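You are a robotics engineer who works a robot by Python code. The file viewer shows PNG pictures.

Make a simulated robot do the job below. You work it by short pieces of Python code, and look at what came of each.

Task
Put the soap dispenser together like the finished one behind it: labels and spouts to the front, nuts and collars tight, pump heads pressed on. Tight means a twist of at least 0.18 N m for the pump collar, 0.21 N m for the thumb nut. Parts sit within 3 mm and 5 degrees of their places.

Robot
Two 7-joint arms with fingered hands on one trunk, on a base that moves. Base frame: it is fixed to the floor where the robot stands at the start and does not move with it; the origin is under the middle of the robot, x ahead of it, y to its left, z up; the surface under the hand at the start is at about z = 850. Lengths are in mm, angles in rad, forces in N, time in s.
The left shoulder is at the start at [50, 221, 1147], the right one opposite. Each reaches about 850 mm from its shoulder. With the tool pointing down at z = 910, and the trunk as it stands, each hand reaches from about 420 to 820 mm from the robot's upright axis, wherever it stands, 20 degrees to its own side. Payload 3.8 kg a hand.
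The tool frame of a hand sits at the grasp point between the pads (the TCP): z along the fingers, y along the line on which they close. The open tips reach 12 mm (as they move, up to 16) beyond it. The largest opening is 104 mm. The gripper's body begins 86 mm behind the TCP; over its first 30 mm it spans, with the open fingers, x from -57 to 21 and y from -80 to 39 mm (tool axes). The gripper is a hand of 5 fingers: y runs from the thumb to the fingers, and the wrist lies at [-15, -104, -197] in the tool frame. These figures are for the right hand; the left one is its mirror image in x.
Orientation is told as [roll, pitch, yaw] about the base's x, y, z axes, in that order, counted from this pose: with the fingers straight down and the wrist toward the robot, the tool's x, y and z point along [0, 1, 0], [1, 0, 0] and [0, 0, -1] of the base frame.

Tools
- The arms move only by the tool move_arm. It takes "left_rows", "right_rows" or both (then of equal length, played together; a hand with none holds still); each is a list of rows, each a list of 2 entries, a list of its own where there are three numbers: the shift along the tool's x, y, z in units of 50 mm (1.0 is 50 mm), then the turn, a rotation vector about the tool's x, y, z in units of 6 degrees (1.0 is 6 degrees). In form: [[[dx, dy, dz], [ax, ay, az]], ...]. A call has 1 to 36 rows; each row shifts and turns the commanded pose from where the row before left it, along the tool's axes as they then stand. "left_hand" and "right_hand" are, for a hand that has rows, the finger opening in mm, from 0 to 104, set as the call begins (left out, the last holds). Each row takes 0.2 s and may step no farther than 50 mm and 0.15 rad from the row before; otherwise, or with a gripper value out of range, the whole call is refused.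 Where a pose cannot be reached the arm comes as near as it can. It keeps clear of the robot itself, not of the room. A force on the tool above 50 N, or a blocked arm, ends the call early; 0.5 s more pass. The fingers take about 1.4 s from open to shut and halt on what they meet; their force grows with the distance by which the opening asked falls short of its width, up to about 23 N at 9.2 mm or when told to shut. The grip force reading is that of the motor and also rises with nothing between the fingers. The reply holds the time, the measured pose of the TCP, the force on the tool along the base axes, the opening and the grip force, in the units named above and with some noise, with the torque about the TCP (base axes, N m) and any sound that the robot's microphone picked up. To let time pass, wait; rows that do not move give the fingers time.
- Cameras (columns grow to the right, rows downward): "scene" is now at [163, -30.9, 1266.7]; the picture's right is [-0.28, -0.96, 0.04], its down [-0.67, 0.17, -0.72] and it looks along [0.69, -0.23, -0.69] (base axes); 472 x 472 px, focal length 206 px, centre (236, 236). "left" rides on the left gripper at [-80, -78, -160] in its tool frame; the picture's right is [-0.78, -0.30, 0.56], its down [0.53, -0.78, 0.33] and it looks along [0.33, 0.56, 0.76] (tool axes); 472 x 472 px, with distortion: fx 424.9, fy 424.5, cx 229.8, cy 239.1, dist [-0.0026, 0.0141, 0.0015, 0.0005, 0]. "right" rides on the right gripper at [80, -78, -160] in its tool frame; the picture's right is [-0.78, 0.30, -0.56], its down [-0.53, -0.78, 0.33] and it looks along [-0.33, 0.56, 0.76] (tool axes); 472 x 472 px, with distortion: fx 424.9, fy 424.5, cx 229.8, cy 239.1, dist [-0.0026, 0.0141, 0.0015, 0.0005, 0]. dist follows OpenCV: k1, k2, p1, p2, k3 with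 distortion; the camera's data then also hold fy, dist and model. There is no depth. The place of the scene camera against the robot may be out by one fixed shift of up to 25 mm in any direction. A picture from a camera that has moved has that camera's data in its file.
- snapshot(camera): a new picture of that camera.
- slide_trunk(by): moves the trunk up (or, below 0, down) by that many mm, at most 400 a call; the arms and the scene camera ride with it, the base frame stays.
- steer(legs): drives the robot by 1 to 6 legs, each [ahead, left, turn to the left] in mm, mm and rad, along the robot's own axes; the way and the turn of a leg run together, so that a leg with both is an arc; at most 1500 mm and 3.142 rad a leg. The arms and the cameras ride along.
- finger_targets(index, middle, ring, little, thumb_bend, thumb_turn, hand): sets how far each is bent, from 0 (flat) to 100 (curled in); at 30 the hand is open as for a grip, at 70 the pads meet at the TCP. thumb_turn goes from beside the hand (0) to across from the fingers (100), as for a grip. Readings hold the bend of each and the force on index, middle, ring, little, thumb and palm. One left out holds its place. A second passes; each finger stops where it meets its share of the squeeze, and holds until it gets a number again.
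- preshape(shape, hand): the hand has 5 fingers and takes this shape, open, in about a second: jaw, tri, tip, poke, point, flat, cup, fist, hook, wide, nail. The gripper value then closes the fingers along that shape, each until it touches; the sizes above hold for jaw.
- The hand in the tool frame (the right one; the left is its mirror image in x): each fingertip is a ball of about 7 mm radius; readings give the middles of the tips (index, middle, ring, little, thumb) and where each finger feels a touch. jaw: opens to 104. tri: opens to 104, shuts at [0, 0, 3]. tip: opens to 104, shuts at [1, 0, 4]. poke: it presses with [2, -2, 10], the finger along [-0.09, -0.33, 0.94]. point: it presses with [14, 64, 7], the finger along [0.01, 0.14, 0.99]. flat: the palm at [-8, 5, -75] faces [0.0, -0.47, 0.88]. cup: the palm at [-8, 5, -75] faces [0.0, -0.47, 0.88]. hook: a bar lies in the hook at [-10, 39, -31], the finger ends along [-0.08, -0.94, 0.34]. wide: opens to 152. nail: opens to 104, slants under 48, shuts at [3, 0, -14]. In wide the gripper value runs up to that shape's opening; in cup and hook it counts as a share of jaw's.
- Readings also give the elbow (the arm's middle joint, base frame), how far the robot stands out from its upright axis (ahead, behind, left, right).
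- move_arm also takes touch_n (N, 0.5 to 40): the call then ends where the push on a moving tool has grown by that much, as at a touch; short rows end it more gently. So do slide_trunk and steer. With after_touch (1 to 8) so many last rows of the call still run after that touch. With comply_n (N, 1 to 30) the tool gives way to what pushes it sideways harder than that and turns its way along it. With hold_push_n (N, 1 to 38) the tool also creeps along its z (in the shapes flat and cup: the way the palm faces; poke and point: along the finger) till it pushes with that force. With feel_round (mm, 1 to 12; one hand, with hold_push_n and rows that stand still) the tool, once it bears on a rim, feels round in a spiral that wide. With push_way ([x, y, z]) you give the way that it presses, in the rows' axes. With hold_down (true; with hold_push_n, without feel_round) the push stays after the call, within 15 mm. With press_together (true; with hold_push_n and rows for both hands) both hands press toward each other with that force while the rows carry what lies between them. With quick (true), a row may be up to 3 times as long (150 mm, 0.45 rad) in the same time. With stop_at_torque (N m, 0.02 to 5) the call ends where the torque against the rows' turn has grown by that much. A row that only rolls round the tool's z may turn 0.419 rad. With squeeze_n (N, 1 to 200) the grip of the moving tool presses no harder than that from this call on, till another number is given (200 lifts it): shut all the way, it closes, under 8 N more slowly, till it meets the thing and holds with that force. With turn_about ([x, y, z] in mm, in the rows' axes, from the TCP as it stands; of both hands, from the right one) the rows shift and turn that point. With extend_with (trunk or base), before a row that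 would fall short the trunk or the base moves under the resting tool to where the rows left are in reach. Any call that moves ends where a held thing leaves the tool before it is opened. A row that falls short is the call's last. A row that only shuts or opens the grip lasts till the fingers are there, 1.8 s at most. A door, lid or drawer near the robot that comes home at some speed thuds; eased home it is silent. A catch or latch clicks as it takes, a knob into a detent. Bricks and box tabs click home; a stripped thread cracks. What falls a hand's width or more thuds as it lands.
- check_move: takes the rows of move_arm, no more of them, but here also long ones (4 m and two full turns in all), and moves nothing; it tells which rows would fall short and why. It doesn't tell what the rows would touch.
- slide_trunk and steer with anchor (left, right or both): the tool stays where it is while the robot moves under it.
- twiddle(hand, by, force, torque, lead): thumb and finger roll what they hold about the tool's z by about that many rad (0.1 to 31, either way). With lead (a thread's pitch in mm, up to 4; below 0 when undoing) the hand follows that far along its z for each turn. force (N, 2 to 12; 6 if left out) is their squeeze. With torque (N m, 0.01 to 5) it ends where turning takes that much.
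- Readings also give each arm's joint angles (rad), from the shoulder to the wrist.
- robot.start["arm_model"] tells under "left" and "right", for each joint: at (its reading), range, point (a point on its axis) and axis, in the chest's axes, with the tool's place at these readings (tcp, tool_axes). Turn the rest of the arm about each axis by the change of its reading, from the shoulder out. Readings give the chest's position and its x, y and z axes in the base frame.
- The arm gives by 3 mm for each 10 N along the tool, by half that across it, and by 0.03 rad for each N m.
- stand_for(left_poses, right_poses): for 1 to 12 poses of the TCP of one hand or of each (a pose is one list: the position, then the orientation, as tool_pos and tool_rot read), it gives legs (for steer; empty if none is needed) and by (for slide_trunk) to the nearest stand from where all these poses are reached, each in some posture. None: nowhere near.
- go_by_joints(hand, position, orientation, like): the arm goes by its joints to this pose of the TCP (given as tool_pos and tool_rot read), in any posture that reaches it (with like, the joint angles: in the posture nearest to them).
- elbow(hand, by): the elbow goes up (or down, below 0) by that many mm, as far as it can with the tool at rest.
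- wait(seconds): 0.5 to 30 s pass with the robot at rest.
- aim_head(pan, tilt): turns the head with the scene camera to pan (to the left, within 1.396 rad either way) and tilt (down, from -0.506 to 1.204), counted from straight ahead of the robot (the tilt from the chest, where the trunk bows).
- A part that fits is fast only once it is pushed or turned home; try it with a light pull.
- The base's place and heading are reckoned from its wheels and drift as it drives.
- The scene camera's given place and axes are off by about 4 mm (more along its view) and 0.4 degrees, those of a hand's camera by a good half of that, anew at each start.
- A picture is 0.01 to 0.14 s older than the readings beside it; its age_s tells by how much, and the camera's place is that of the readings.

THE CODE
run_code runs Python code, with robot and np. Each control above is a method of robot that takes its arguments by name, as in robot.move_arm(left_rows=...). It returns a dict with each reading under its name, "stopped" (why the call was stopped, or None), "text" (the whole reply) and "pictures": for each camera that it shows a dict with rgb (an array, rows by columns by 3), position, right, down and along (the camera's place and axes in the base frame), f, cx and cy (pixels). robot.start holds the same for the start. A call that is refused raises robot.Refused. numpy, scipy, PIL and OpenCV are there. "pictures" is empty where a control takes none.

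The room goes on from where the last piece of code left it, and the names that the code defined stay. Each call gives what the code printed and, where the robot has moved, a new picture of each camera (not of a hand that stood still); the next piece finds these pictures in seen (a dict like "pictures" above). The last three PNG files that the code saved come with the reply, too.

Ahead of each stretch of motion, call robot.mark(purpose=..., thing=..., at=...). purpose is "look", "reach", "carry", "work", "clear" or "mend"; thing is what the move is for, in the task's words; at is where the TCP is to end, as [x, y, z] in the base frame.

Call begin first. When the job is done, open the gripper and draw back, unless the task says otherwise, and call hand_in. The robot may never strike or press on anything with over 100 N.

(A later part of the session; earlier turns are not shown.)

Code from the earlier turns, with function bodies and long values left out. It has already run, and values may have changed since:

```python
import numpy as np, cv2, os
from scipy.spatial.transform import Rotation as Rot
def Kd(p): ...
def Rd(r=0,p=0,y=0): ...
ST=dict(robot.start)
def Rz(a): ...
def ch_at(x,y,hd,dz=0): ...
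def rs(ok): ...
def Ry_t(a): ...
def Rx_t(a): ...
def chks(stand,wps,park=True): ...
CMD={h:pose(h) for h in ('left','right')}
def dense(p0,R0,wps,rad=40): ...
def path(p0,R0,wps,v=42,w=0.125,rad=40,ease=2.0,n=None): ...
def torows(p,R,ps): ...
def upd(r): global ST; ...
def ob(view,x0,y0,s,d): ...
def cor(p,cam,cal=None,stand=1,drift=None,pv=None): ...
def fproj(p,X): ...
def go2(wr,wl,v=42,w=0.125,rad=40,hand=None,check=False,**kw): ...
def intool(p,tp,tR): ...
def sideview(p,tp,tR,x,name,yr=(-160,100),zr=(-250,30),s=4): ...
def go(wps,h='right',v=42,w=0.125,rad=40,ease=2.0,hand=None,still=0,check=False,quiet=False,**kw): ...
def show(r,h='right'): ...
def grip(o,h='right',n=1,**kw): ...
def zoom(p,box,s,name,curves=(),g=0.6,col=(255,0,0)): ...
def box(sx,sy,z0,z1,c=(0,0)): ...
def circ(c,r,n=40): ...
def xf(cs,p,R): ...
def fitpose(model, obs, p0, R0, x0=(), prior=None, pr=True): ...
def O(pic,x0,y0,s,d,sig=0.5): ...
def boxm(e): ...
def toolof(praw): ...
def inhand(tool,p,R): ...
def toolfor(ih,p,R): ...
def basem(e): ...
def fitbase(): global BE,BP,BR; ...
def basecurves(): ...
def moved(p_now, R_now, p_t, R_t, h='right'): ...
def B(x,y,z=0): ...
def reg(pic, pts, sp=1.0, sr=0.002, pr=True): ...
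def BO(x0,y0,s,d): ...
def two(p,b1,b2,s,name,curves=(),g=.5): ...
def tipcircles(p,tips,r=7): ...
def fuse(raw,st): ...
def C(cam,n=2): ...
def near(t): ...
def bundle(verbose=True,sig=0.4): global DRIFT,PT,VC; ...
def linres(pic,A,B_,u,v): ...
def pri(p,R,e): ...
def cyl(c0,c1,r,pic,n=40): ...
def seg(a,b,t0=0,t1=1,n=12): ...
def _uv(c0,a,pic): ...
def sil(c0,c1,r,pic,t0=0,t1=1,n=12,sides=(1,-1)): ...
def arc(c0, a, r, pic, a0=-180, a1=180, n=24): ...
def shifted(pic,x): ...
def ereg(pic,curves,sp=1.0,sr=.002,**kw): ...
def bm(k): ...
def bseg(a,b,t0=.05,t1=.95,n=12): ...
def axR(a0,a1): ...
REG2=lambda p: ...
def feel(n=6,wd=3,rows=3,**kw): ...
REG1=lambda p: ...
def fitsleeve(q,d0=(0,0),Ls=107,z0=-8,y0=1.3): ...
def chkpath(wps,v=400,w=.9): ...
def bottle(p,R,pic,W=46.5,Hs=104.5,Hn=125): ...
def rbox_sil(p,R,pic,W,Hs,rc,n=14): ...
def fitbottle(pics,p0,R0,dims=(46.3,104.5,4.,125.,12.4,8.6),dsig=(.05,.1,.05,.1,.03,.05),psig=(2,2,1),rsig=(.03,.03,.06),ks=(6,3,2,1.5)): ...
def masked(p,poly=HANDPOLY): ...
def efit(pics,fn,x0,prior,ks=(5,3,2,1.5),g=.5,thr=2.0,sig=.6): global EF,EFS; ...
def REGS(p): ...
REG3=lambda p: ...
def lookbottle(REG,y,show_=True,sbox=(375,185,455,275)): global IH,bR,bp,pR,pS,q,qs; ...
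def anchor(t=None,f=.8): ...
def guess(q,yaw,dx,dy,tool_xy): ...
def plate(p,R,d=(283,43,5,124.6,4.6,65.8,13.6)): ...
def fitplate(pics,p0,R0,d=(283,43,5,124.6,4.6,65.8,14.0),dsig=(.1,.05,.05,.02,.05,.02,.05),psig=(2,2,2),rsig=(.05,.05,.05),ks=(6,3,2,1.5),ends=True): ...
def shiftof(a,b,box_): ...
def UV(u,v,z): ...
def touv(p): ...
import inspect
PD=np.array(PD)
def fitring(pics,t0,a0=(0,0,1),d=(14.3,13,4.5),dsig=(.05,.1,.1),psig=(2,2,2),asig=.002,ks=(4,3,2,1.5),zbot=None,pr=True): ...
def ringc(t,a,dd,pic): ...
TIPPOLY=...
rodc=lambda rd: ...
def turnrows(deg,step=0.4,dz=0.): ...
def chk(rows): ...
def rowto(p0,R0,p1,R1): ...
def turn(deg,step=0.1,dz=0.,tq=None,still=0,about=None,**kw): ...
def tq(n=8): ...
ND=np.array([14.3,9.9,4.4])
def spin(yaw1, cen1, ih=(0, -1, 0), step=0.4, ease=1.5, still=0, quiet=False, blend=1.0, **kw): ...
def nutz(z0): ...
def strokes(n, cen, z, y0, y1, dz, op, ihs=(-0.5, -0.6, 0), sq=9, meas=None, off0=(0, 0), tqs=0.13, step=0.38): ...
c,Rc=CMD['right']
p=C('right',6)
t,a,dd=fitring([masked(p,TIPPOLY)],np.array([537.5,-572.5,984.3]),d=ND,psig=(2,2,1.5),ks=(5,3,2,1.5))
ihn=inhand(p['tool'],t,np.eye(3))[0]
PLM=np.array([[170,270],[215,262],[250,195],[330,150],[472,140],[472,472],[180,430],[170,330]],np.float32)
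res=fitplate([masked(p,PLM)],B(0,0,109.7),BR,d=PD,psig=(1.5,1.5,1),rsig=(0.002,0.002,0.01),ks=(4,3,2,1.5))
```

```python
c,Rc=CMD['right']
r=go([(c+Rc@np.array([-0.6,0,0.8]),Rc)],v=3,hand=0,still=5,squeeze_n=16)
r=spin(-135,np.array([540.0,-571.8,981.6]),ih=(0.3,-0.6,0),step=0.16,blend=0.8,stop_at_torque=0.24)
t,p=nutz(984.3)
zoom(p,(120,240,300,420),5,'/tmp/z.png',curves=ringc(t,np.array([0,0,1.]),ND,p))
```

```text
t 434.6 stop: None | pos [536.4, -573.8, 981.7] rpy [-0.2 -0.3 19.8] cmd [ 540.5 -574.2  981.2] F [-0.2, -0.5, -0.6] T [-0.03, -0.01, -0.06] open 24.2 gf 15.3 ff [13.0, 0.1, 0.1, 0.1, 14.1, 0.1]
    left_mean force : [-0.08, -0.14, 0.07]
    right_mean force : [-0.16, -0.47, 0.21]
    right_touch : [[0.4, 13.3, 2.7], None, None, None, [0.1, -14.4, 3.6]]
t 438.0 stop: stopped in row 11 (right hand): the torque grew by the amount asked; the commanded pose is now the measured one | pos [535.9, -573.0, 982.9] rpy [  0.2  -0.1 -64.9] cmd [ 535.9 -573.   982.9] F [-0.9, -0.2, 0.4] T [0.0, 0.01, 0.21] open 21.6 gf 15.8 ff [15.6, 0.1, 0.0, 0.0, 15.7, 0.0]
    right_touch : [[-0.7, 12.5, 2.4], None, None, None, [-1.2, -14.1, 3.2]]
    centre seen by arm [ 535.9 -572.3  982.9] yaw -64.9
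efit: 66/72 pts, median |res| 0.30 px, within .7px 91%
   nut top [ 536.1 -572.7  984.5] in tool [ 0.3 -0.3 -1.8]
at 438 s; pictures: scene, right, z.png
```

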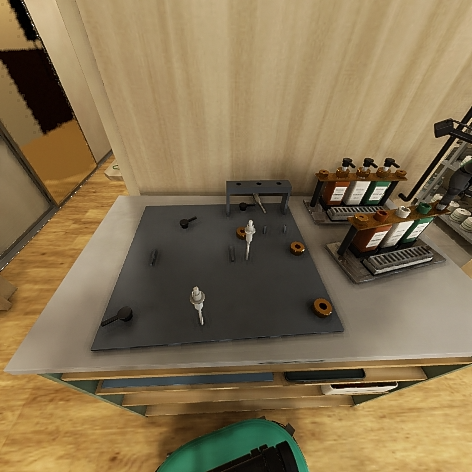

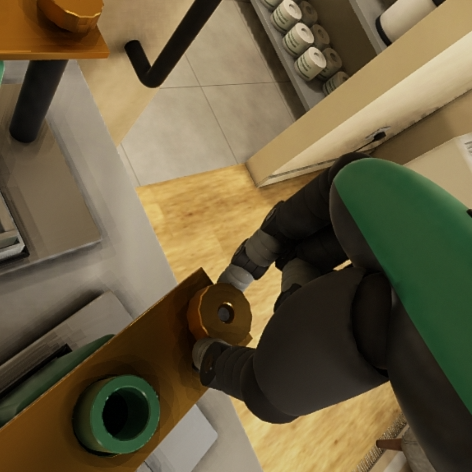

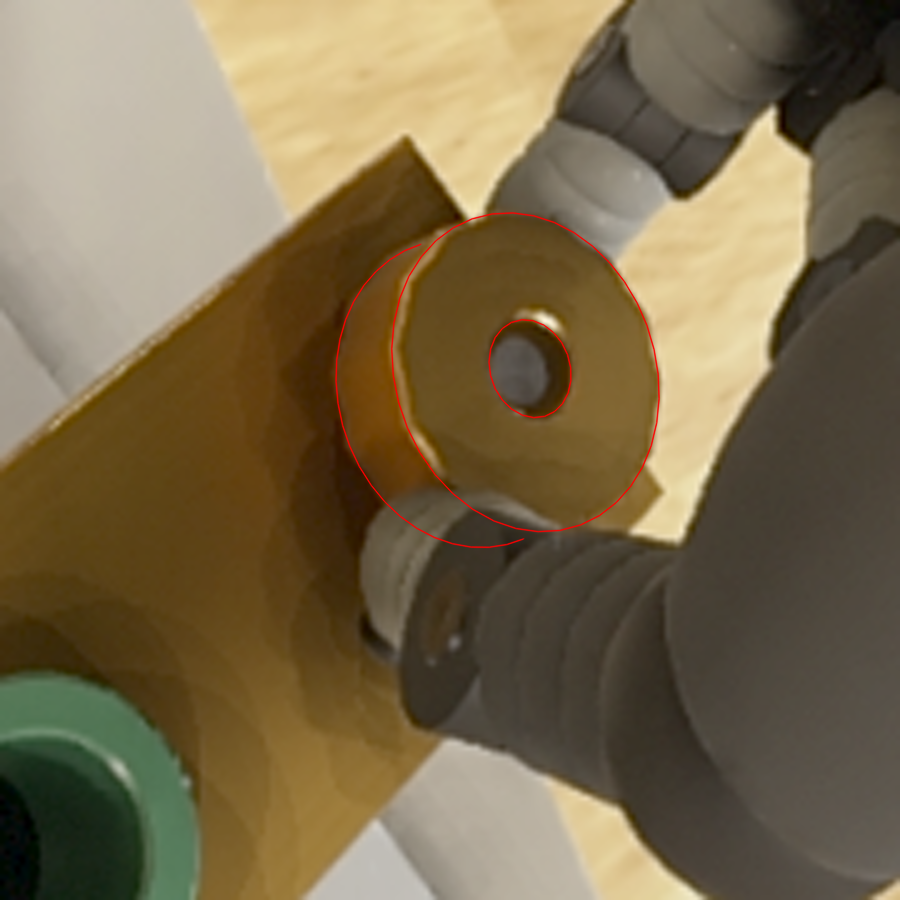

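```python
r=turn(24,step=0.04,tq=0.09,still=0,right_hand=0,squeeze_n=20)
```

```text
t 441.9 stop: stopped in row 10 (right hand): the torque grew by the amount asked; the commanded pose is now the measured one | pos [535.6, -572.6, 982.9] rpy [  0.2  -0.2 -83.2] cmd [ 535.6 -572.6  982.9] F [-1.0, 0.0, -0.3] T [0.01, 0.01, 0.24] open 21.3 gf 20.1 ff [19.5, 0.1, 0.0, 0.0, 19.9, 0.0]
    right_touch : [[-0.3, 13.1, 3.6], None, None, None, [0.7, -14.0, 3.1]]
    tips [[-0.4, 17.1, 4.0], [-8.0, -2.0, -58.8], [-0.5, -17.9, 2.8]]
at 442 s; pictures: scene, right
```

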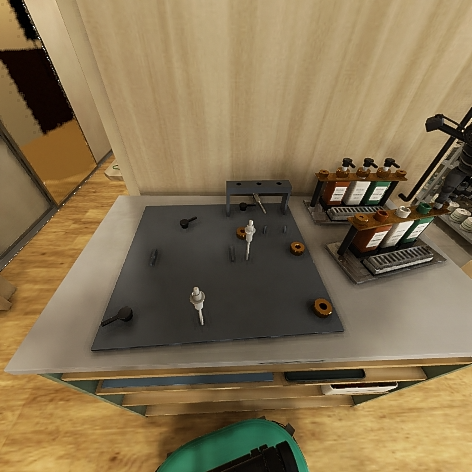

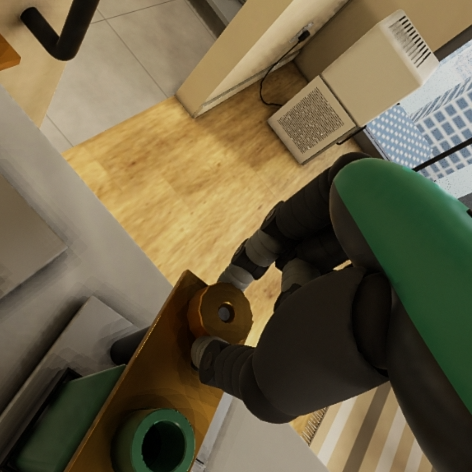

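```python
def tq(n=4):
    T=[ST['right_torque'][2]]
    for i in range(n): T.append(upd(robot.wait(seconds=0.5))['right_torque'][2])
    print('   Tz',T,'mean %.3f'%np.mean(T)); return np.mean(T)
m=tq(4)
if m<0.27:
    r=turn(20,step=0.035,tq=max(0.04,0.305-m)); m=tq(3)
```

```text
Tz [0.24, 0.32, 0.28, 0.26, 0.29] mean 0.278
at 444 s; pictures: scene
```

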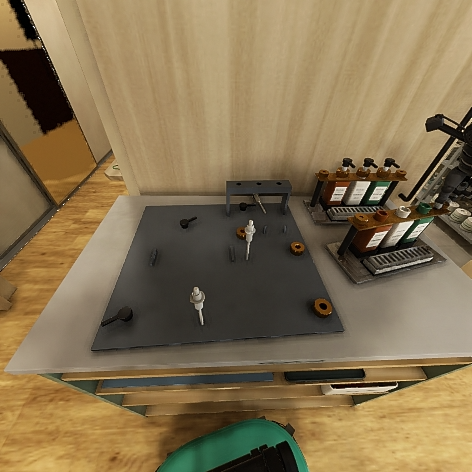

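```python
P1=np.array([583.4,-70.7,987.]); P2=np.array([448,65.7,986.])
NK=[B(0,y,125.7) for y in (65.8,0,-65.8)]; print(NK)
c,Rc=CMD['right']
for yp,yq in ((0,0),(0,-20),(20,-20),(0,-40)):
    print(yp,yq,chkpath([(c+[0,0,45],Rc),(np.array([560,-300,1040.]),Rd(0,0,-30)),(P1+[0,0,30],Rd(0,0,yp)),(P1+[0,0,-16],Rd(0,0,yp)),(P1+[0,-60,130],Rd(0,0,yp)),(NK[2]+[0,0,130],Rd(0,0,yq)),(NK[2]+[0,0,60],Rd(0,0,yq)),(NK[2]+[0,0,12],Rd(0,0,yq))]))
```

```text
[array([ 537.5, -380.8,  986.7]), array([ 537.1, -446.6,  986.8]), array([ 536.7, -512.4,  986.8])]
0 0 every row is in reach
0 -20 every row is in reach
20 -20 every row is in reach
0 -40 every row is in reach
at 444 s; pictures: scene
```

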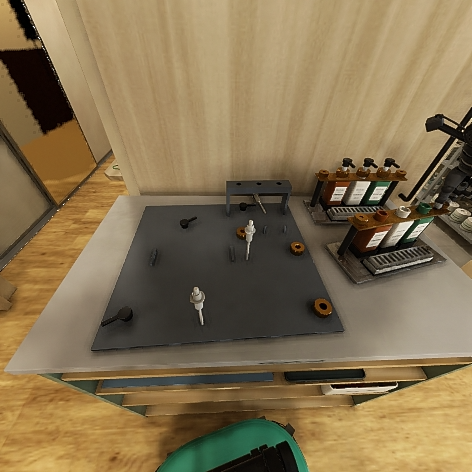

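```python
robot.mark(purpose='clear',thing='thumb nut',at=[536,-572,1025])
r=grip(38,n=1)
c,Rc=CMD['right']
robot.mark(purpose='reach',thing='pump',at=[583,-71,971])
R1=Rd(0,0,0)
wps=[(c+[0,0,45],Rc,20),(np.array([556,-330,1035.]),Rd(0,0,-30),60),(P1+[0,-12,40],R1,20),(P1+[0,-1,18],R1)]
if go(wps,check=True):
    r=go(wps,still=1)
    p=C('right',6); ps_=C('scene',6)
    def pumpc(top,a,pic,L=127.):
        a=np.array(a,float)/np.linalg.norm(a); q=lambda s:top-s*a
        return [arc(top,a,4,pic),arc(q(12),a,7.5,pic),arc(q(28),a,12.65,pic),arc(q(30),a,12.65,pic,-90,90),arc(q(L),a,3,pic)]+sil(q(30),q(62),8,pic)+sil(q(68),q(L),3,pic)+sil(q(12),q(28),7.5,pic)
    zoom(p,(80,250,280,400),5,'/tmp/z.png',curves=pumpc(P1,[0,0,1],p),g=0.9)
    zoom(p,(80,250,280,400),5,'/tmp/z1.png',g=1.3)
    uv=fproj(ps_,P1[None])[0].astype(int)
    zoom(ps_,(uv[0]-35,uv[1]-25,uv[0]+35,uv[1]+50),12,'/tmp/z2.png',curves=pumpc(P1,[0,0,1],ps_))
```

```text
t 445.4 stop: None | pos [536.1, -572.6, 982.6] rpy [  0.2  -0.2 -83.7] cmd [ 535.6 -572.6  982.9] F [-0.8, -0.4, 0.5] T [-0.02, -0.02, 0.01] open 41.4 gf 0.1 ff [0.1, 0.0, 0.1, 0.0, 0.4, 0.1]
    left_mean force : [0.04, -0.02, -0.1]
    right_mean force : [-0.49, -0.06, 0.53]
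    right_touch : [None, None, None, None, [4.1, -34.7, 12.4]]
    tips [[-0.1, 26.0, 3.7], [-9.4, -1.8, -48.6], [-24.7, -6.2, -55.9], [-37.1, -8.2, -62.4], [1.7, -30.0, 3.0]]
17 rows: every row is in reach
t 449.4 stop: None | pos [586.1, -71.7, 1003.4] rpy [ 0.1  0.  -0.4] cmd [ 583.4  -71.7 1005. ] F [0.3, -0.1, 0.7] T [0.02, -0.02, -0.02] open 36.5 gf 0.1 ff [0.1, 0.0, 0.0, 0.0, 0.0, 0.0]
at 449 s; pictures: scene, right, z.png, z1.png, z2.png
```

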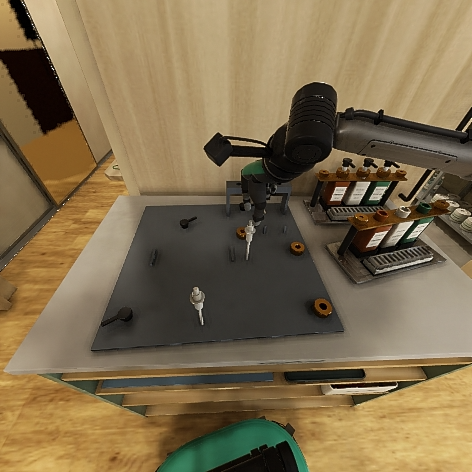

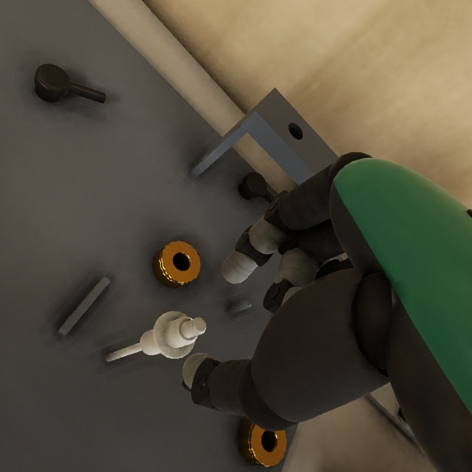

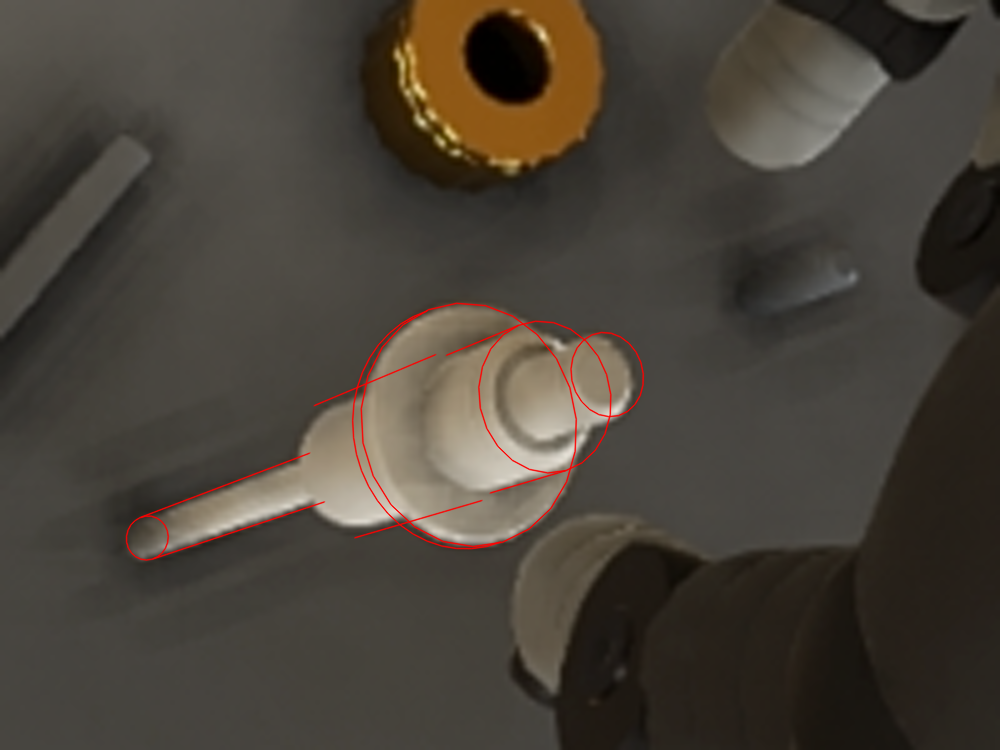

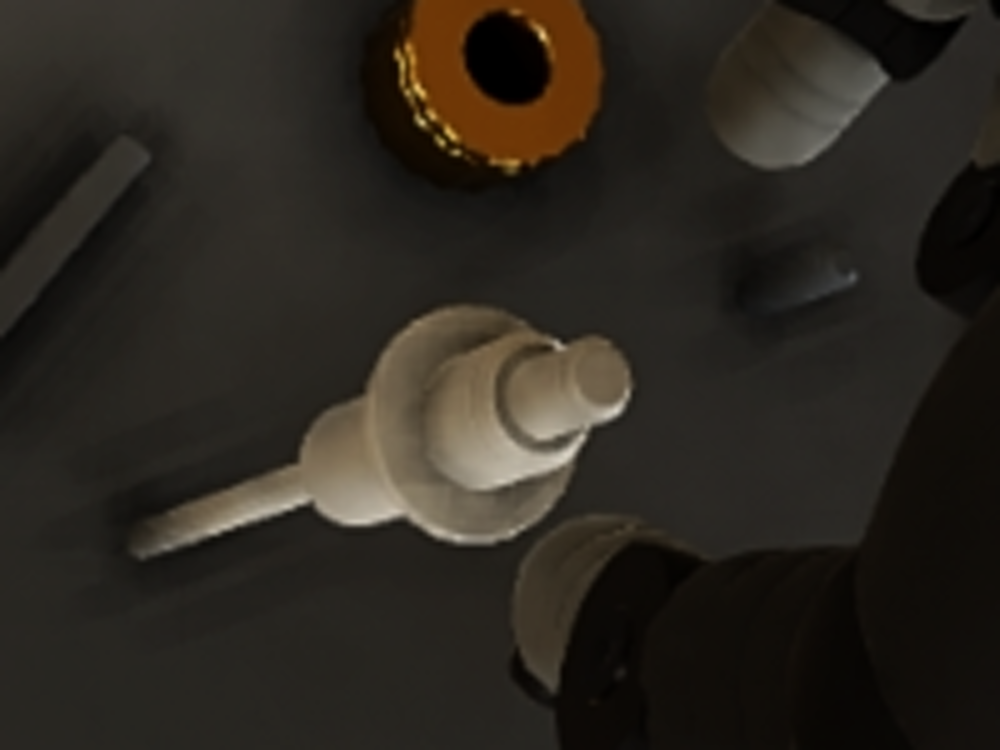

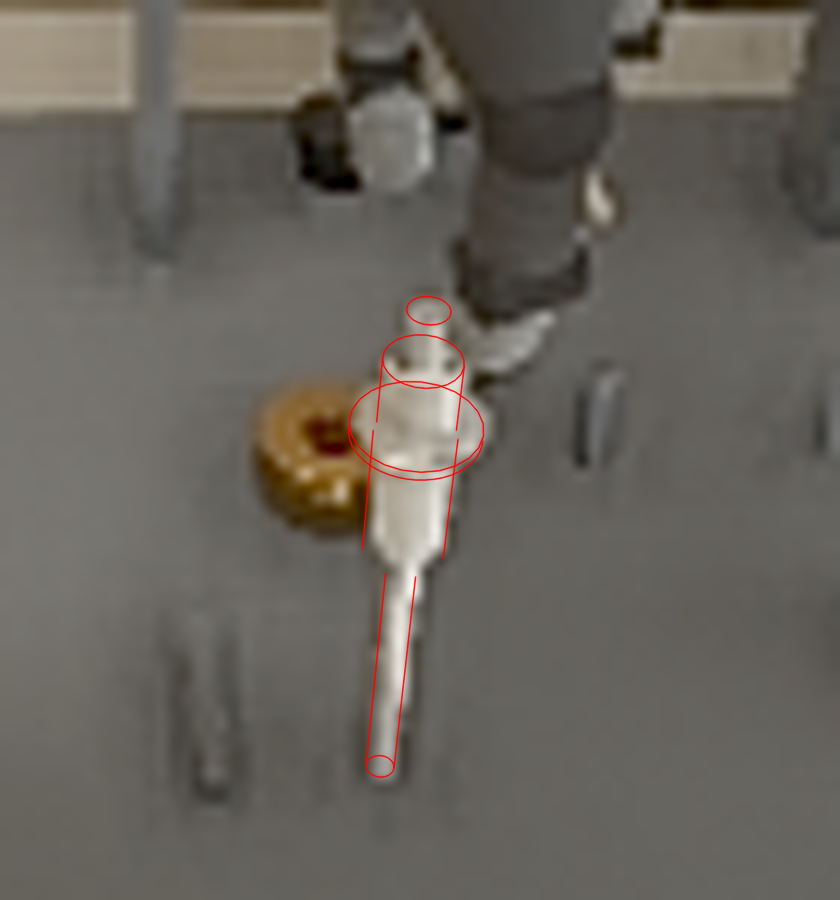

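```python
PUD=np.array([3.7,13.5,6.9,28,12.3,7.3,2.6,126.5])
def pumpc(top,a,pic,d=None,full=True):
    rs,su,ru,sf,rf,rb,rt,L=PUD if d is None else d
    a=np.array(a,float)/np.linalg.norm(a); q=lambda s:top-s*a
    cs=[arc(top,a,rs,pic,n=14),arc(q(sf),a,rf,pic,-125,125,n=26)]+sil(q(su),q(sf),ru,pic,.1,.9,6)+sil(q(1),q(su),rs,pic,.1,.8,5)
    if pic['f']>300: cs+=sil(q(48),q(57),rb,pic,n=5)+sil(q(82),q(L-3),rt,pic,n=16)
    else: cs+=sil(q(40),q(56),rb,pic,n=5)+sil(q(70),q(L-3),rt,pic,n=12)
    cs+=[arc(q(L),a,rt,pic,-70,70,n=6)]
    return cs
def fitpump(pics,t0,a0=(0,0,1),d=None,dsig=.05,psig=(2,2,1),asig=.002,ks=(4,3,2,1.5),pr=True):
    t0=np.array(t0,float); a0=np.array(a0,float)/np.linalg.norm(a0); d=PUD.copy() if d is None else np.array(d,float)
    e1=np.cross([0.1,1,0.05],a0); e1/=np.linalg.norm(e1); e2=np.cross(a0,e1)
    def un(x):
        a=a0+x[3]*e1+x[4]*e2; return t0+x[:3],a/np.linalg.norm(a),x[5:]
    def fn(x):
        t,a,dd=un(x); return [(i,c_) for i,pic in enumerate(pics) for c_ in pumpc(t,a,pic,dd)]
    x=efit(pics,fn,np.r_[np.zeros(5),d],lambda x:np.r_[x[:3]/psig,x[3:5]/asig,(x[5:]-d)/dsig],ks=ks)
    t,a,dd=un(x)
    if pr: print('  pump top',np.round(t,1).tolist(),'axis deg',np.round(np.degrees(a[:2]),1).tolist(),'tip',np.round(t-dd[7]*a,1).tolist(),'dims',np.round(dd,2).tolist())
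    return t,a,dd
t,a,dd=fitpump([masked(p,TIPPOLY),ps_],P1-[0,0,0.5],dsig=np.array([.5,.3,.5,1.5,.5,.5,.5,1.5]),ks=(3,2,1.5))
zoom(p,(80,250,280,400),5,'/tmp/z.png',curves=pumpc(t,a,p,dd),g=0.9)
iht=inhand(p['tool'],t,np.eye(3))[0]; print(iht)
```

```text
efit: 197/212 pts, median |res| 0.15 px, within .7px 95%
  pump top [583.5, -71.0, 984.9] axis deg [-0.0, 0.0] tip [583.6, -71.1, 858.8] dims [3.95, 13.5, 7.07, 26.06, 12.5, 7.13, 2.59, 126.12]
[ 1.  -2.5 19. ]
at 449 s; pictures: z.png
```

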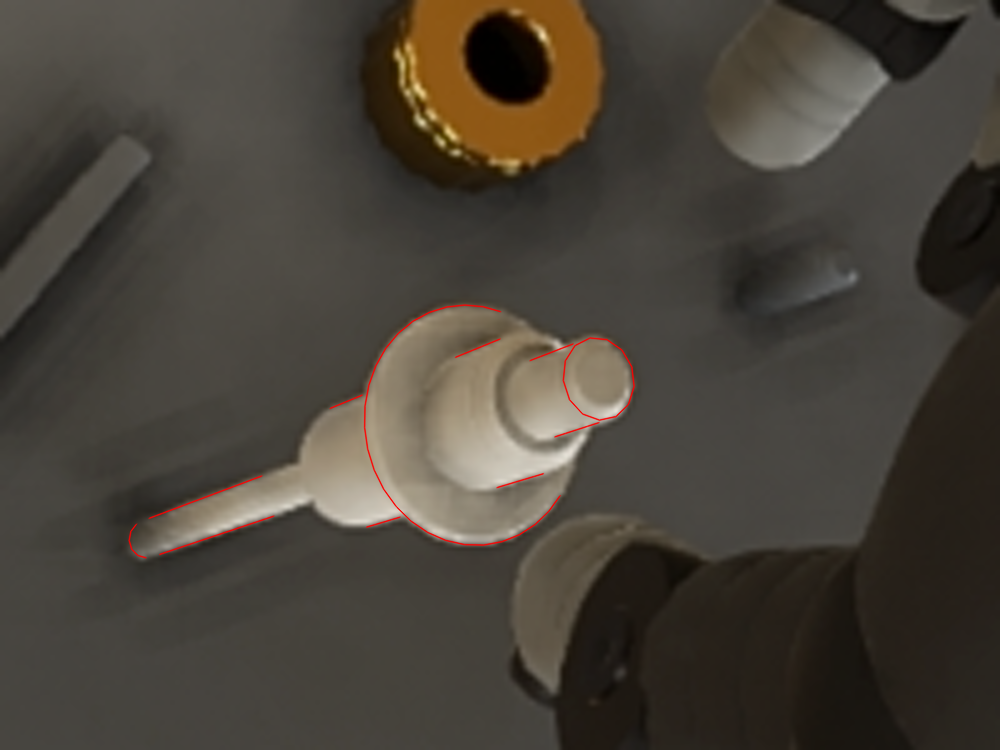

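```python
PUD=dd.copy(); PUD[1]=12
c,Rc=CMD['right']
r=go([(c+Rc@np.array([0.8,-1.8,8]),Rc,4),(c+Rc@np.array([0.8,-1.8,33]),Rc)],v=10,hand=32,still=1)
p=C('right',4)
t,a,dd=fitpump([masked(p,TIPPOLY)],t,ks=(5,3,2,1.5))
iht=inhand(p['tool'],t,np.eye(3))[0]; print(iht,r['right_fingertips'])
zoom(p,(90,240,290,390),5,'/tmp/z.png',curves=pumpc(t,a,p,dd),g=0.9)
```

```text
t 451.0 stop: None | pos [585.9, -71.5, 972.1] rpy [ 0.1  0.  -0.5] cmd [581.6 -70.9 972. ] F [0.0, 0.1, 0.1] T [-0.03, -0.03, 0.01] open 31.2 gf 0.0 ff [0.0, 0.1, 0.0, 0.1, 0.0, 0.0]
efit: 102/110 pts, median |res| 0.10 px, within .7px 95%
  pump top [583.0, -71.4, 984.5] axis deg [0.0, -0.0] tip [583.0, -71.4, 858.4] dims [3.97, 12.0, 7.07, 26.05, 12.49, 7.12, 2.58, 126.13]
[  0.3  -2.4 -12.6] [[0.0, 22.5, 4.2], [-7.2, -3.6, -47.4], [-24.7, -7.2, -54.6], [-37.1, -8.2, -62.4], [0.4, -22.1, 3.3]]
at 451 s; pictures: scene, right, z.png
```

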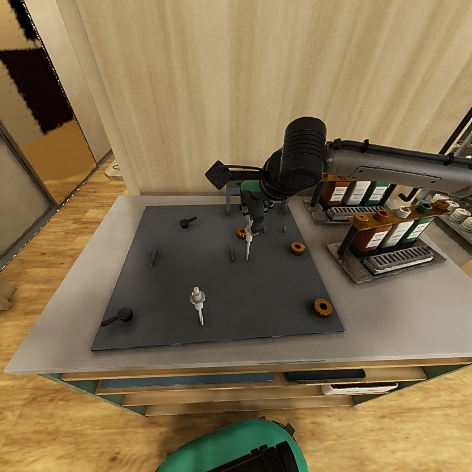

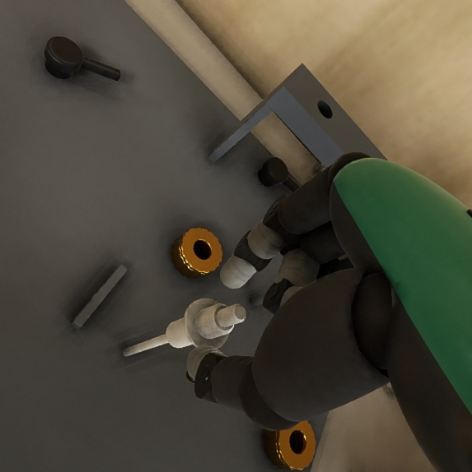

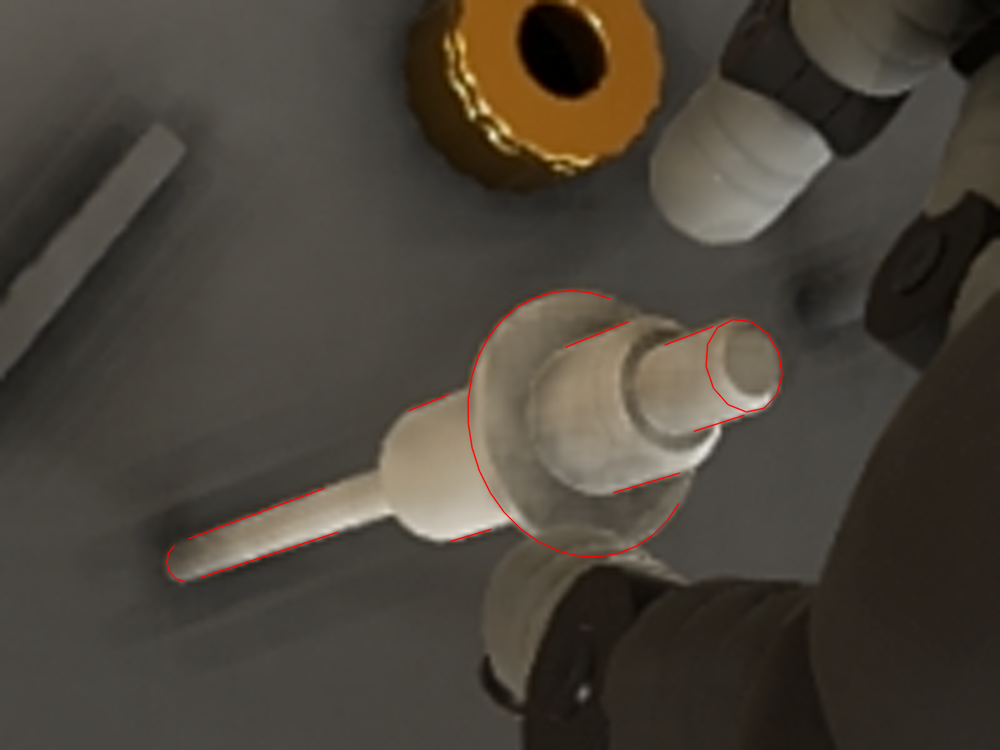

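```python
c,Rc=CMD['right']
r=go([(c+Rc@np.array([0,-1.8,0.8]),Rc)],v=3,hand=0,still=5,squeeze_n=7)
if min(r['right_finger forces'][0],r['right_finger forces'][4])<4: r=grip(0,n=2)
print(r['right_fingertips'])
p=C('right',4)
PUPOLY=np.array([[215,275],[245,195],[300,150],[472,140],[472,472],[400,472],[385,385],[330,440],[300,460],[240,472],[190,400],[192,340],[205,328],[232,335],[255,345],[262,320],[262,285],[240,300],[222,305],[213,295]],np.float32)
t,a,dd=fitpump([masked(p,PUPOLY)],t,asig=.03,ks=(5,3,2,1.5))
iht=inhand(p['tool'],t,np.eye(3))[0]; print(iht)
zoom(p,(90,240,290,390),5,'/tmp/z.png',curves=pumpc(t,a,p,dd),g=0.9)
```

```text
t 452.7 stop: None | pos [582.5, -71.0, 971.5] rpy [ 0.1  0.  -0.5] cmd [579.8 -70.9 971.2] F [0.0, 0.5, 0.1] T [0.0, -0.05, 0.03] open 10.8 gf 7.2 ff [5.4, 0.0, 0.0, 0.1, 5.9, 0.0]
    left_mean force : [-0.29, 0.02, -0.26]
    right_mean force : [-0.38, -0.23, 0.2]
    right_touch : [[1.3, 7.7, 7.4], None, None, None, [0.0, -8.8, 3.4]]
[[2.0, 9.4, 3.6], [-7.9, -3.0, -53.4], [-24.1, -6.7, -61.5], [-36.3, -7.9, -67.2], [-0.1, -14.5, 1.0]]
efit: 77/110 pts, median |res| 0.16 px, within .7px 90%
  pump top [582.1, -70.9, 984.8] axis deg [0.4, 0.8] tip [581.3, -72.8, 858.7] dims [3.96, 12.0, 7.09, 26.05, 12.49, 7.15, 2.62, 126.12]
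[  0.6  -0.6 -13.5]
at 453 s; pictures: scene, right, z.png
```

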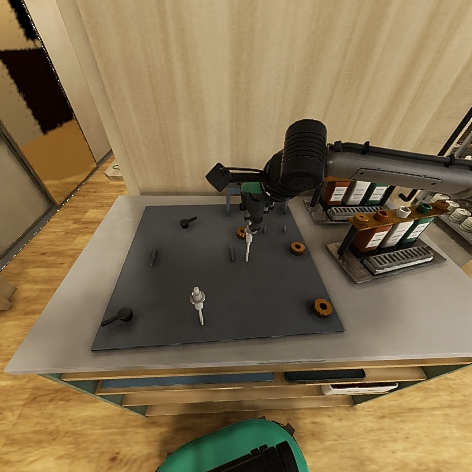

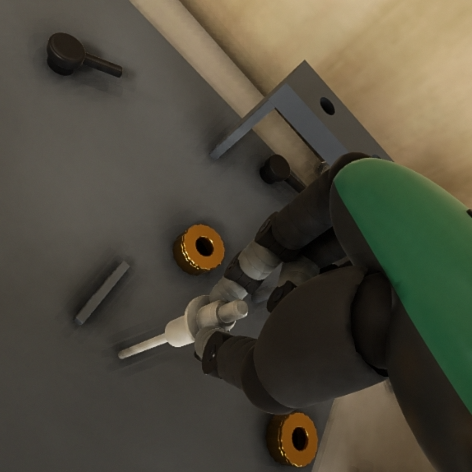

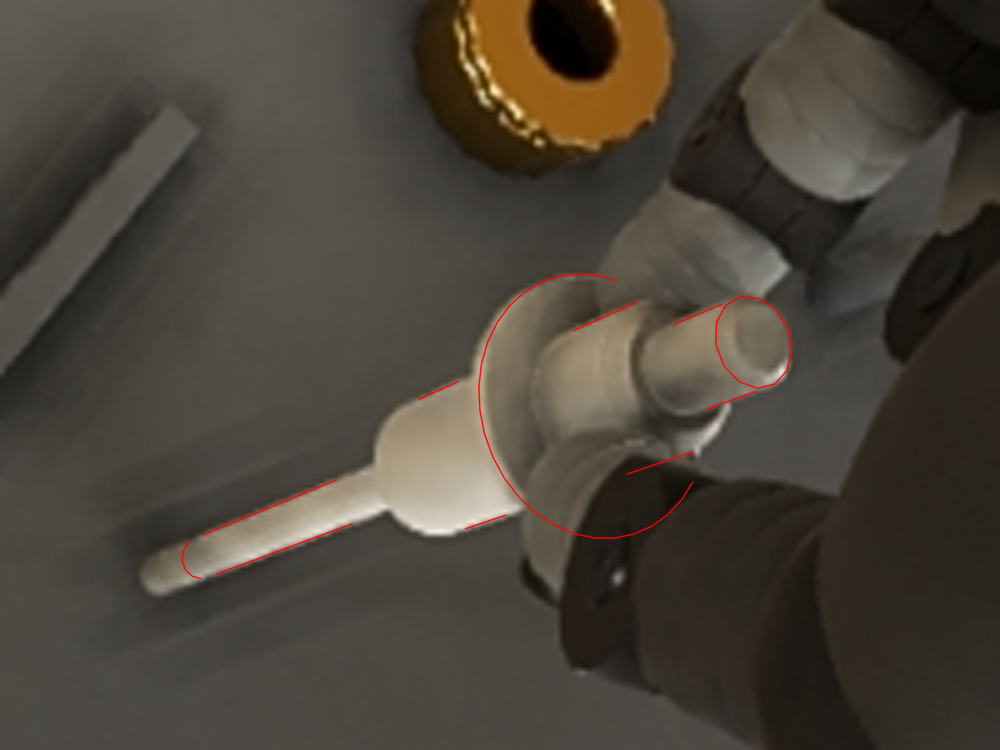

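```python
src=inspect.getsource(efit).replace("global EF,EFS","global EF,EFS,ESC").replace("    print('efit:","    ESC=float(np.sum(w0*np.exp(-.5*(d_(x)/.5)**2)))\n    if not QUIET[0]: print('efit:")
QUIET=[False]; exec(src)
def bestpump(pics,t0,a0=(0,0,1),tilts=(-4,0,4),**kw):
    QUIET[0]=True; best=None; a0=np.array(a0,float)
    for tx in tilts:
        for ty in tilts:
            a=a0+np.radians([tx,ty,0]); a/=np.linalg.norm(a)
            o=fitpump(pics,np.array(t0)+16*(a-a0),a,asig=.06,ks=(6,4,2,1.5),pr=False,**kw)
            if best is None or ESC>best[0]: best=(ESC,o)
    QUIET[0]=False; t,a,dd=best[1]
    print('  score %.0f pump top'%best[0],t.round(1).tolist(),'axis deg',np.degrees(a[:2]).round(1).tolist(),'tip',(t-dd[7]*a).round(1).tolist()); return t,a,dd
ps_=C('scene',4)
t,a,dd=bestpump([masked(p,PUPOLY),ps_],t)
iht=inhand(p['tool'],t,np.eye(3))[0]; iha=p['tool'][1].T@a; print(iht,iha)
robot.mark(purpose='carry',thing='pump',at=[537,-512,1000])
c,Rc=CMD['right']; Rq=Rd(0,0,-10)
tipw=Rq@(iht-126*iha)
tg=NK[2]+[0,0,14]-tipw; print(tg)
wps=[(c+[0,-3,70],Rc,40),(np.array([560,-200,1128.]),Rd(0,0,-3),60),(tg+[0,35,16],Rq,20),(tg,Rq)]
if go(wps,check=True):
    r=go(wps,v=38,ease=3,still=2)
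    p=C('right',6); ps_=C('scene',6); tp,tR=p['tool']
    t,a,dd=bestpump([masked(p,PUPOLY),ps_],tp+tR@iht,tR@iha)
    nkc=lambda k:[circ(NK[k],12.7),circ(NK[k],8.2)]
    zoom(p,(60,250,290,420),4,'/tmp/z.png',curves=pumpc(t,a,p,dd)+nkc(2),g=0.8)
    zoom(ps_,(380,110,472,235),7,'/tmp/z2.png',curves=pumpc(t,a,ps_,dd)+nkc(2))
```

```text
score 133 pump top [581.5, -70.3, 985.8] axis deg [1.5, -0.3] tip [578.3, -69.7, 859.7]
[  1.2  -1.2 -14.6] [-0.  0. -1.]
[ 540.8 -515.  1112.2]
15 rows: every row is in reach
t 456.8 stop: None | pos [542.4, -516.0, 1113.5] rpy [  0.   -0.1 -10.1] cmd [ 540.8 -515.  1112.2] F [0.5, -0.1, -0.3] T [0.0, 0.01, -0.01] open 11.9 gf 7.2 ff [5.6, 0.1, 0.1, 0.1, 5.4, 0.0]
    left_mean force : [-0.3, 0.09, -0.18]
    right_mean force : [0.02, -0.09, 0.12]
    right_touch : [[0.6, 5.2, 4.1], None, None, None, [0.6, -8.0, 2.9]]
  score 102 pump top [542.3, -514.2, 1129.2] axis deg [2.9, -1.7] tip [536.0, -510.5, 1003.3]
at 457 s; pictures: scene, right, z.png, z2.png
```

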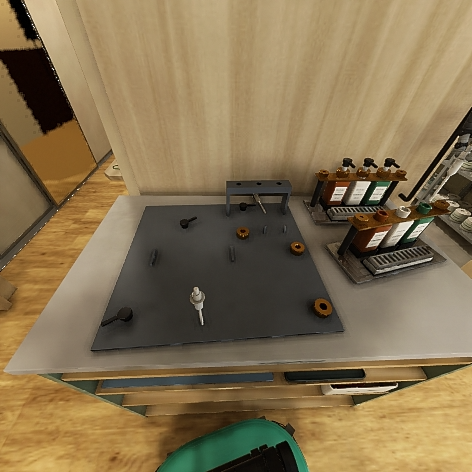

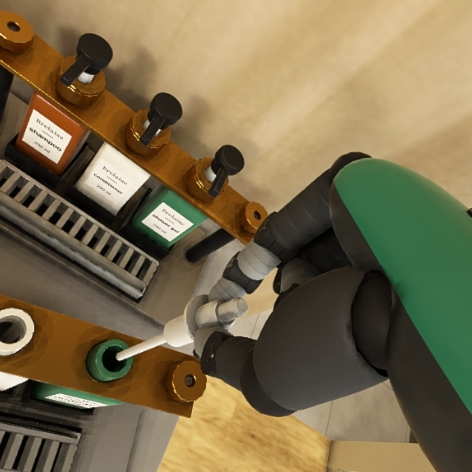

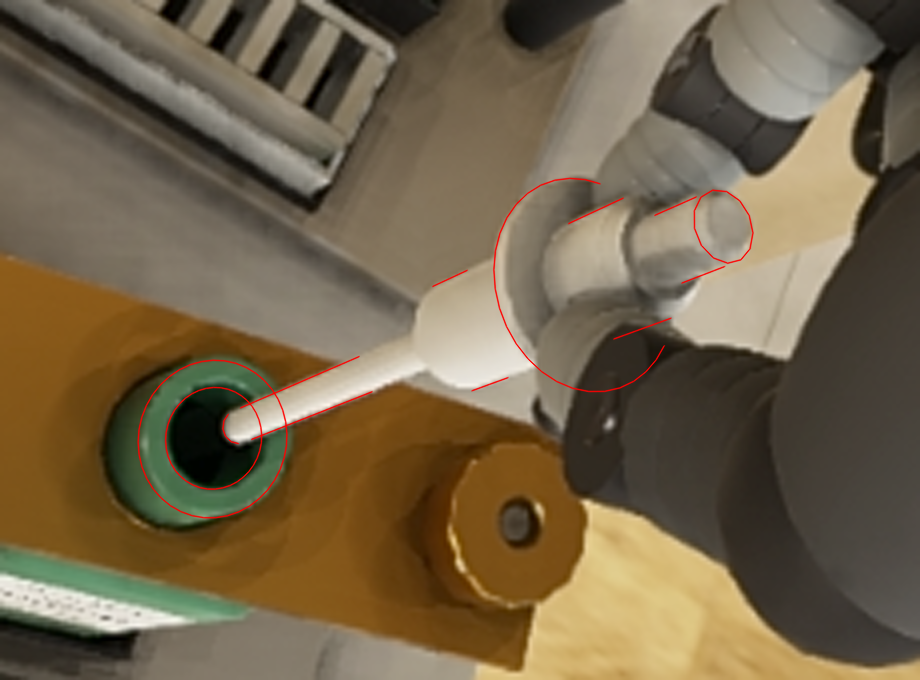

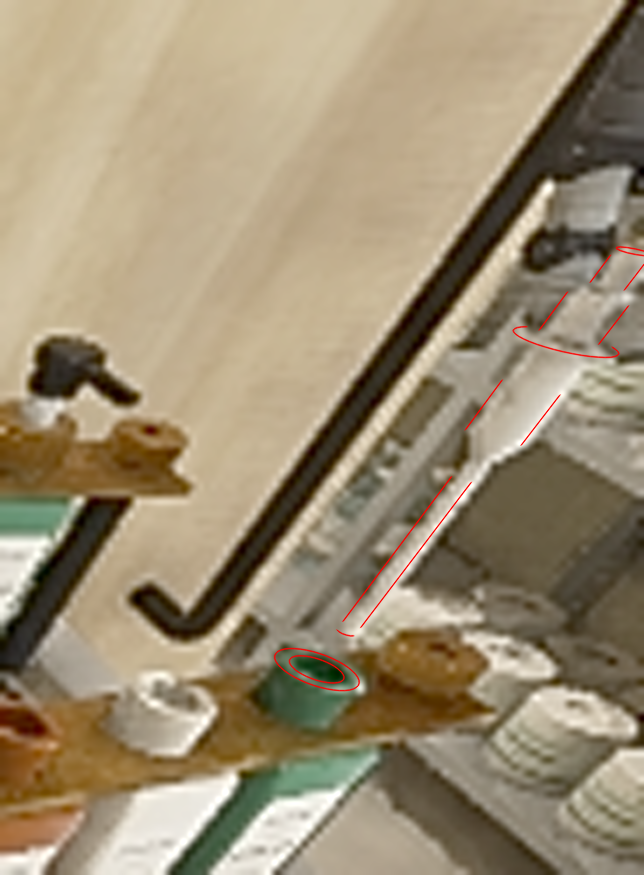

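```python
def upR(a):
    v=np.cross([0,0,1.],a); s=np.linalg.norm(v); return np.eye(3) if s<1e-9 else Rot.from_rotvec(v/s*np.arctan2(s,a[2])).as_matrix()
iht=inhand(p['tool'],t,np.eye(3))[0]; iha=p['tool'][1].T@a
I3=np.eye(3); nk=NK[2]+[0,0.2,0]
w1=moved(t,upR(a),nk+[0,0,126+3],I3); w2=moved(t,upR(a),nk+[0,0,67],I3)
r=go([(w1[0],w1[1],6),w2],v=14,w=0.04,still=1)
p=C('right',6); ps_=C('scene',6); tp,tR=p['tool']
PUDF=PUD.copy()
def pumpc2(top,a,pic):
    rs,su,ru,sf,rf,rb,rt,L=PUD; q=lambda s:top-s*a
    return pumpc(top,a,pic)[:8]+[arc(q(58),a,rb,pic,-90,90)]
t2,a2,dd=fitpump([masked(p,PUPOLY)],tp+tR@iht,tR@iha,asig=.02,psig=(1,1,.5),ks=(3,2,1.5))
print(tp+tR@iht,np.degrees(tR@iha))
zoom(p,(100,250,290,400),5,'/tmp/z.png',curves=pumpc2(t2,a2,p)+nkc(2),g=0.8)
zoom(ps_,(390,140,472,235),9,'/tmp/z2.png',curves=pumpc2(t2,a2,ps_)+nkc(2))
```

```text
t 458.8 stop: None | pos [537.3, -512.4, 1035.1] rpy [ -1.   -3.3 -10.1] cmd [ 536.1 -513.5 1036.8] F [0.9, -0.6, -1.0] T [0.02, -0.01, -0.02] open 10.8 gf 6.8 ff [5.2, 0.0, 0.0, 0.1, 5.4, 0.0]
    right_touch : [[1.4, 6.0, 3.6], None, None, None, [0.8, -8.0, 2.6]]
efit: 58/110 pts, median |res| 0.22 px, within .7px 86%
  pump top [536.7, -510.0, 1050.3] axis deg [0.4, 0.1] tip [535.9, -510.2, 924.2] dims [3.95, 12.0, 7.08, 26.06, 12.49, 7.13, 2.58, 126.12]
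[ 536.  -510.5 1050.3] [-0.1 -0.2 57.3]
at 459 s; pictures: scene, right, z.png, z2.png
```

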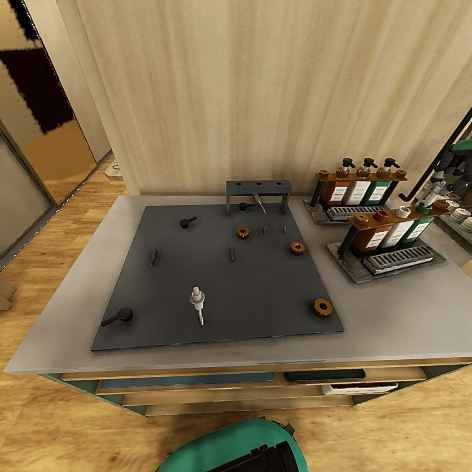

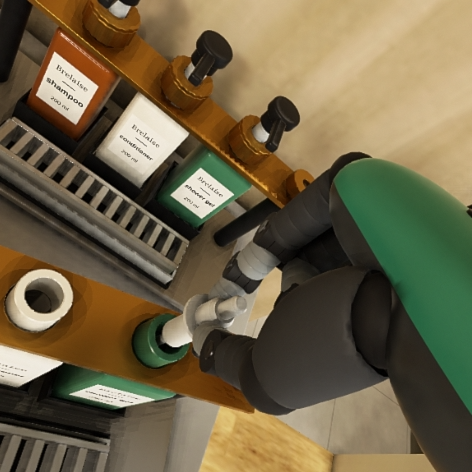

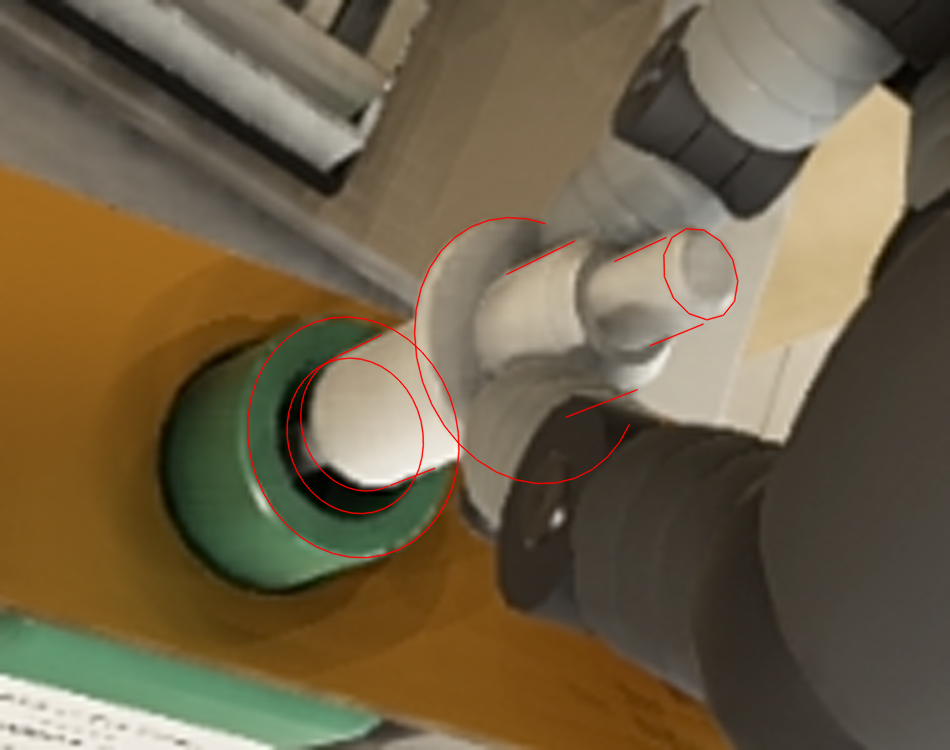

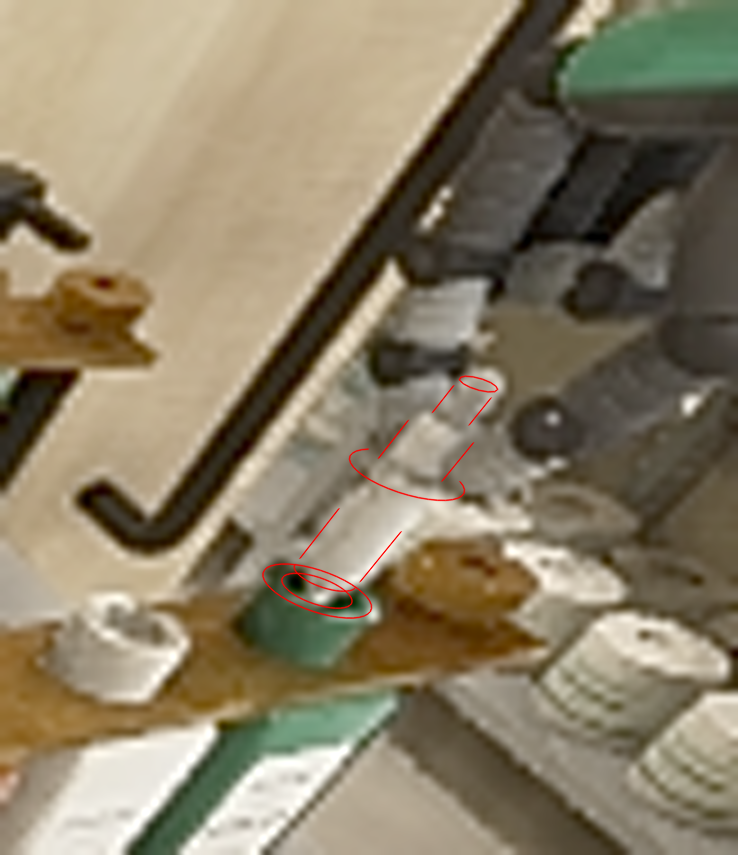

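```python
c,Rc=CMD['right']
r=go([(c+[0,-1.5,-2],Rc,2),(c+[0,-1.5,-41],Rc)],v=5,touch_n=2.5)
p=C('right',6); ps_=C('scene',6); tp,tR=p['tool']
t2=tp+tR@iht; print(t2)
zoom(p,(100,250,290,400),5,'/tmp/z.png',curves=pumpc2(t2,tR@iha,p)+nkc(2),g=0.8)
zoom(ps_,(390,150,472,235),9,'/tmp/z2.png')
```

```text
t 461.6 stop: stopped in row 11 (right hand): the force on the tool changed by as much as was asked; the commanded pose now lies on the row's line, as far along as the tool got | pos [536.8, -514.8, 997.9] rpy [ -1.   -3.3 -10.1] cmd [ 536.1 -515.   997.9] F [-0.2, -0.1, 1.1] T [0.02, -0.02, -0.01] open 10.1 gf 7.1 ff [6.1, 0.1, 0.0, 0.1, 6.2, 0.0]
    right_touch : [[0.9, 7.4, 5.8], None, None, None, [1.1, -9.5, 3.0]]
[ 535.3 -512.5 1013.8]
at 462 s; pictures: scene, right, z.png, z2.png
```

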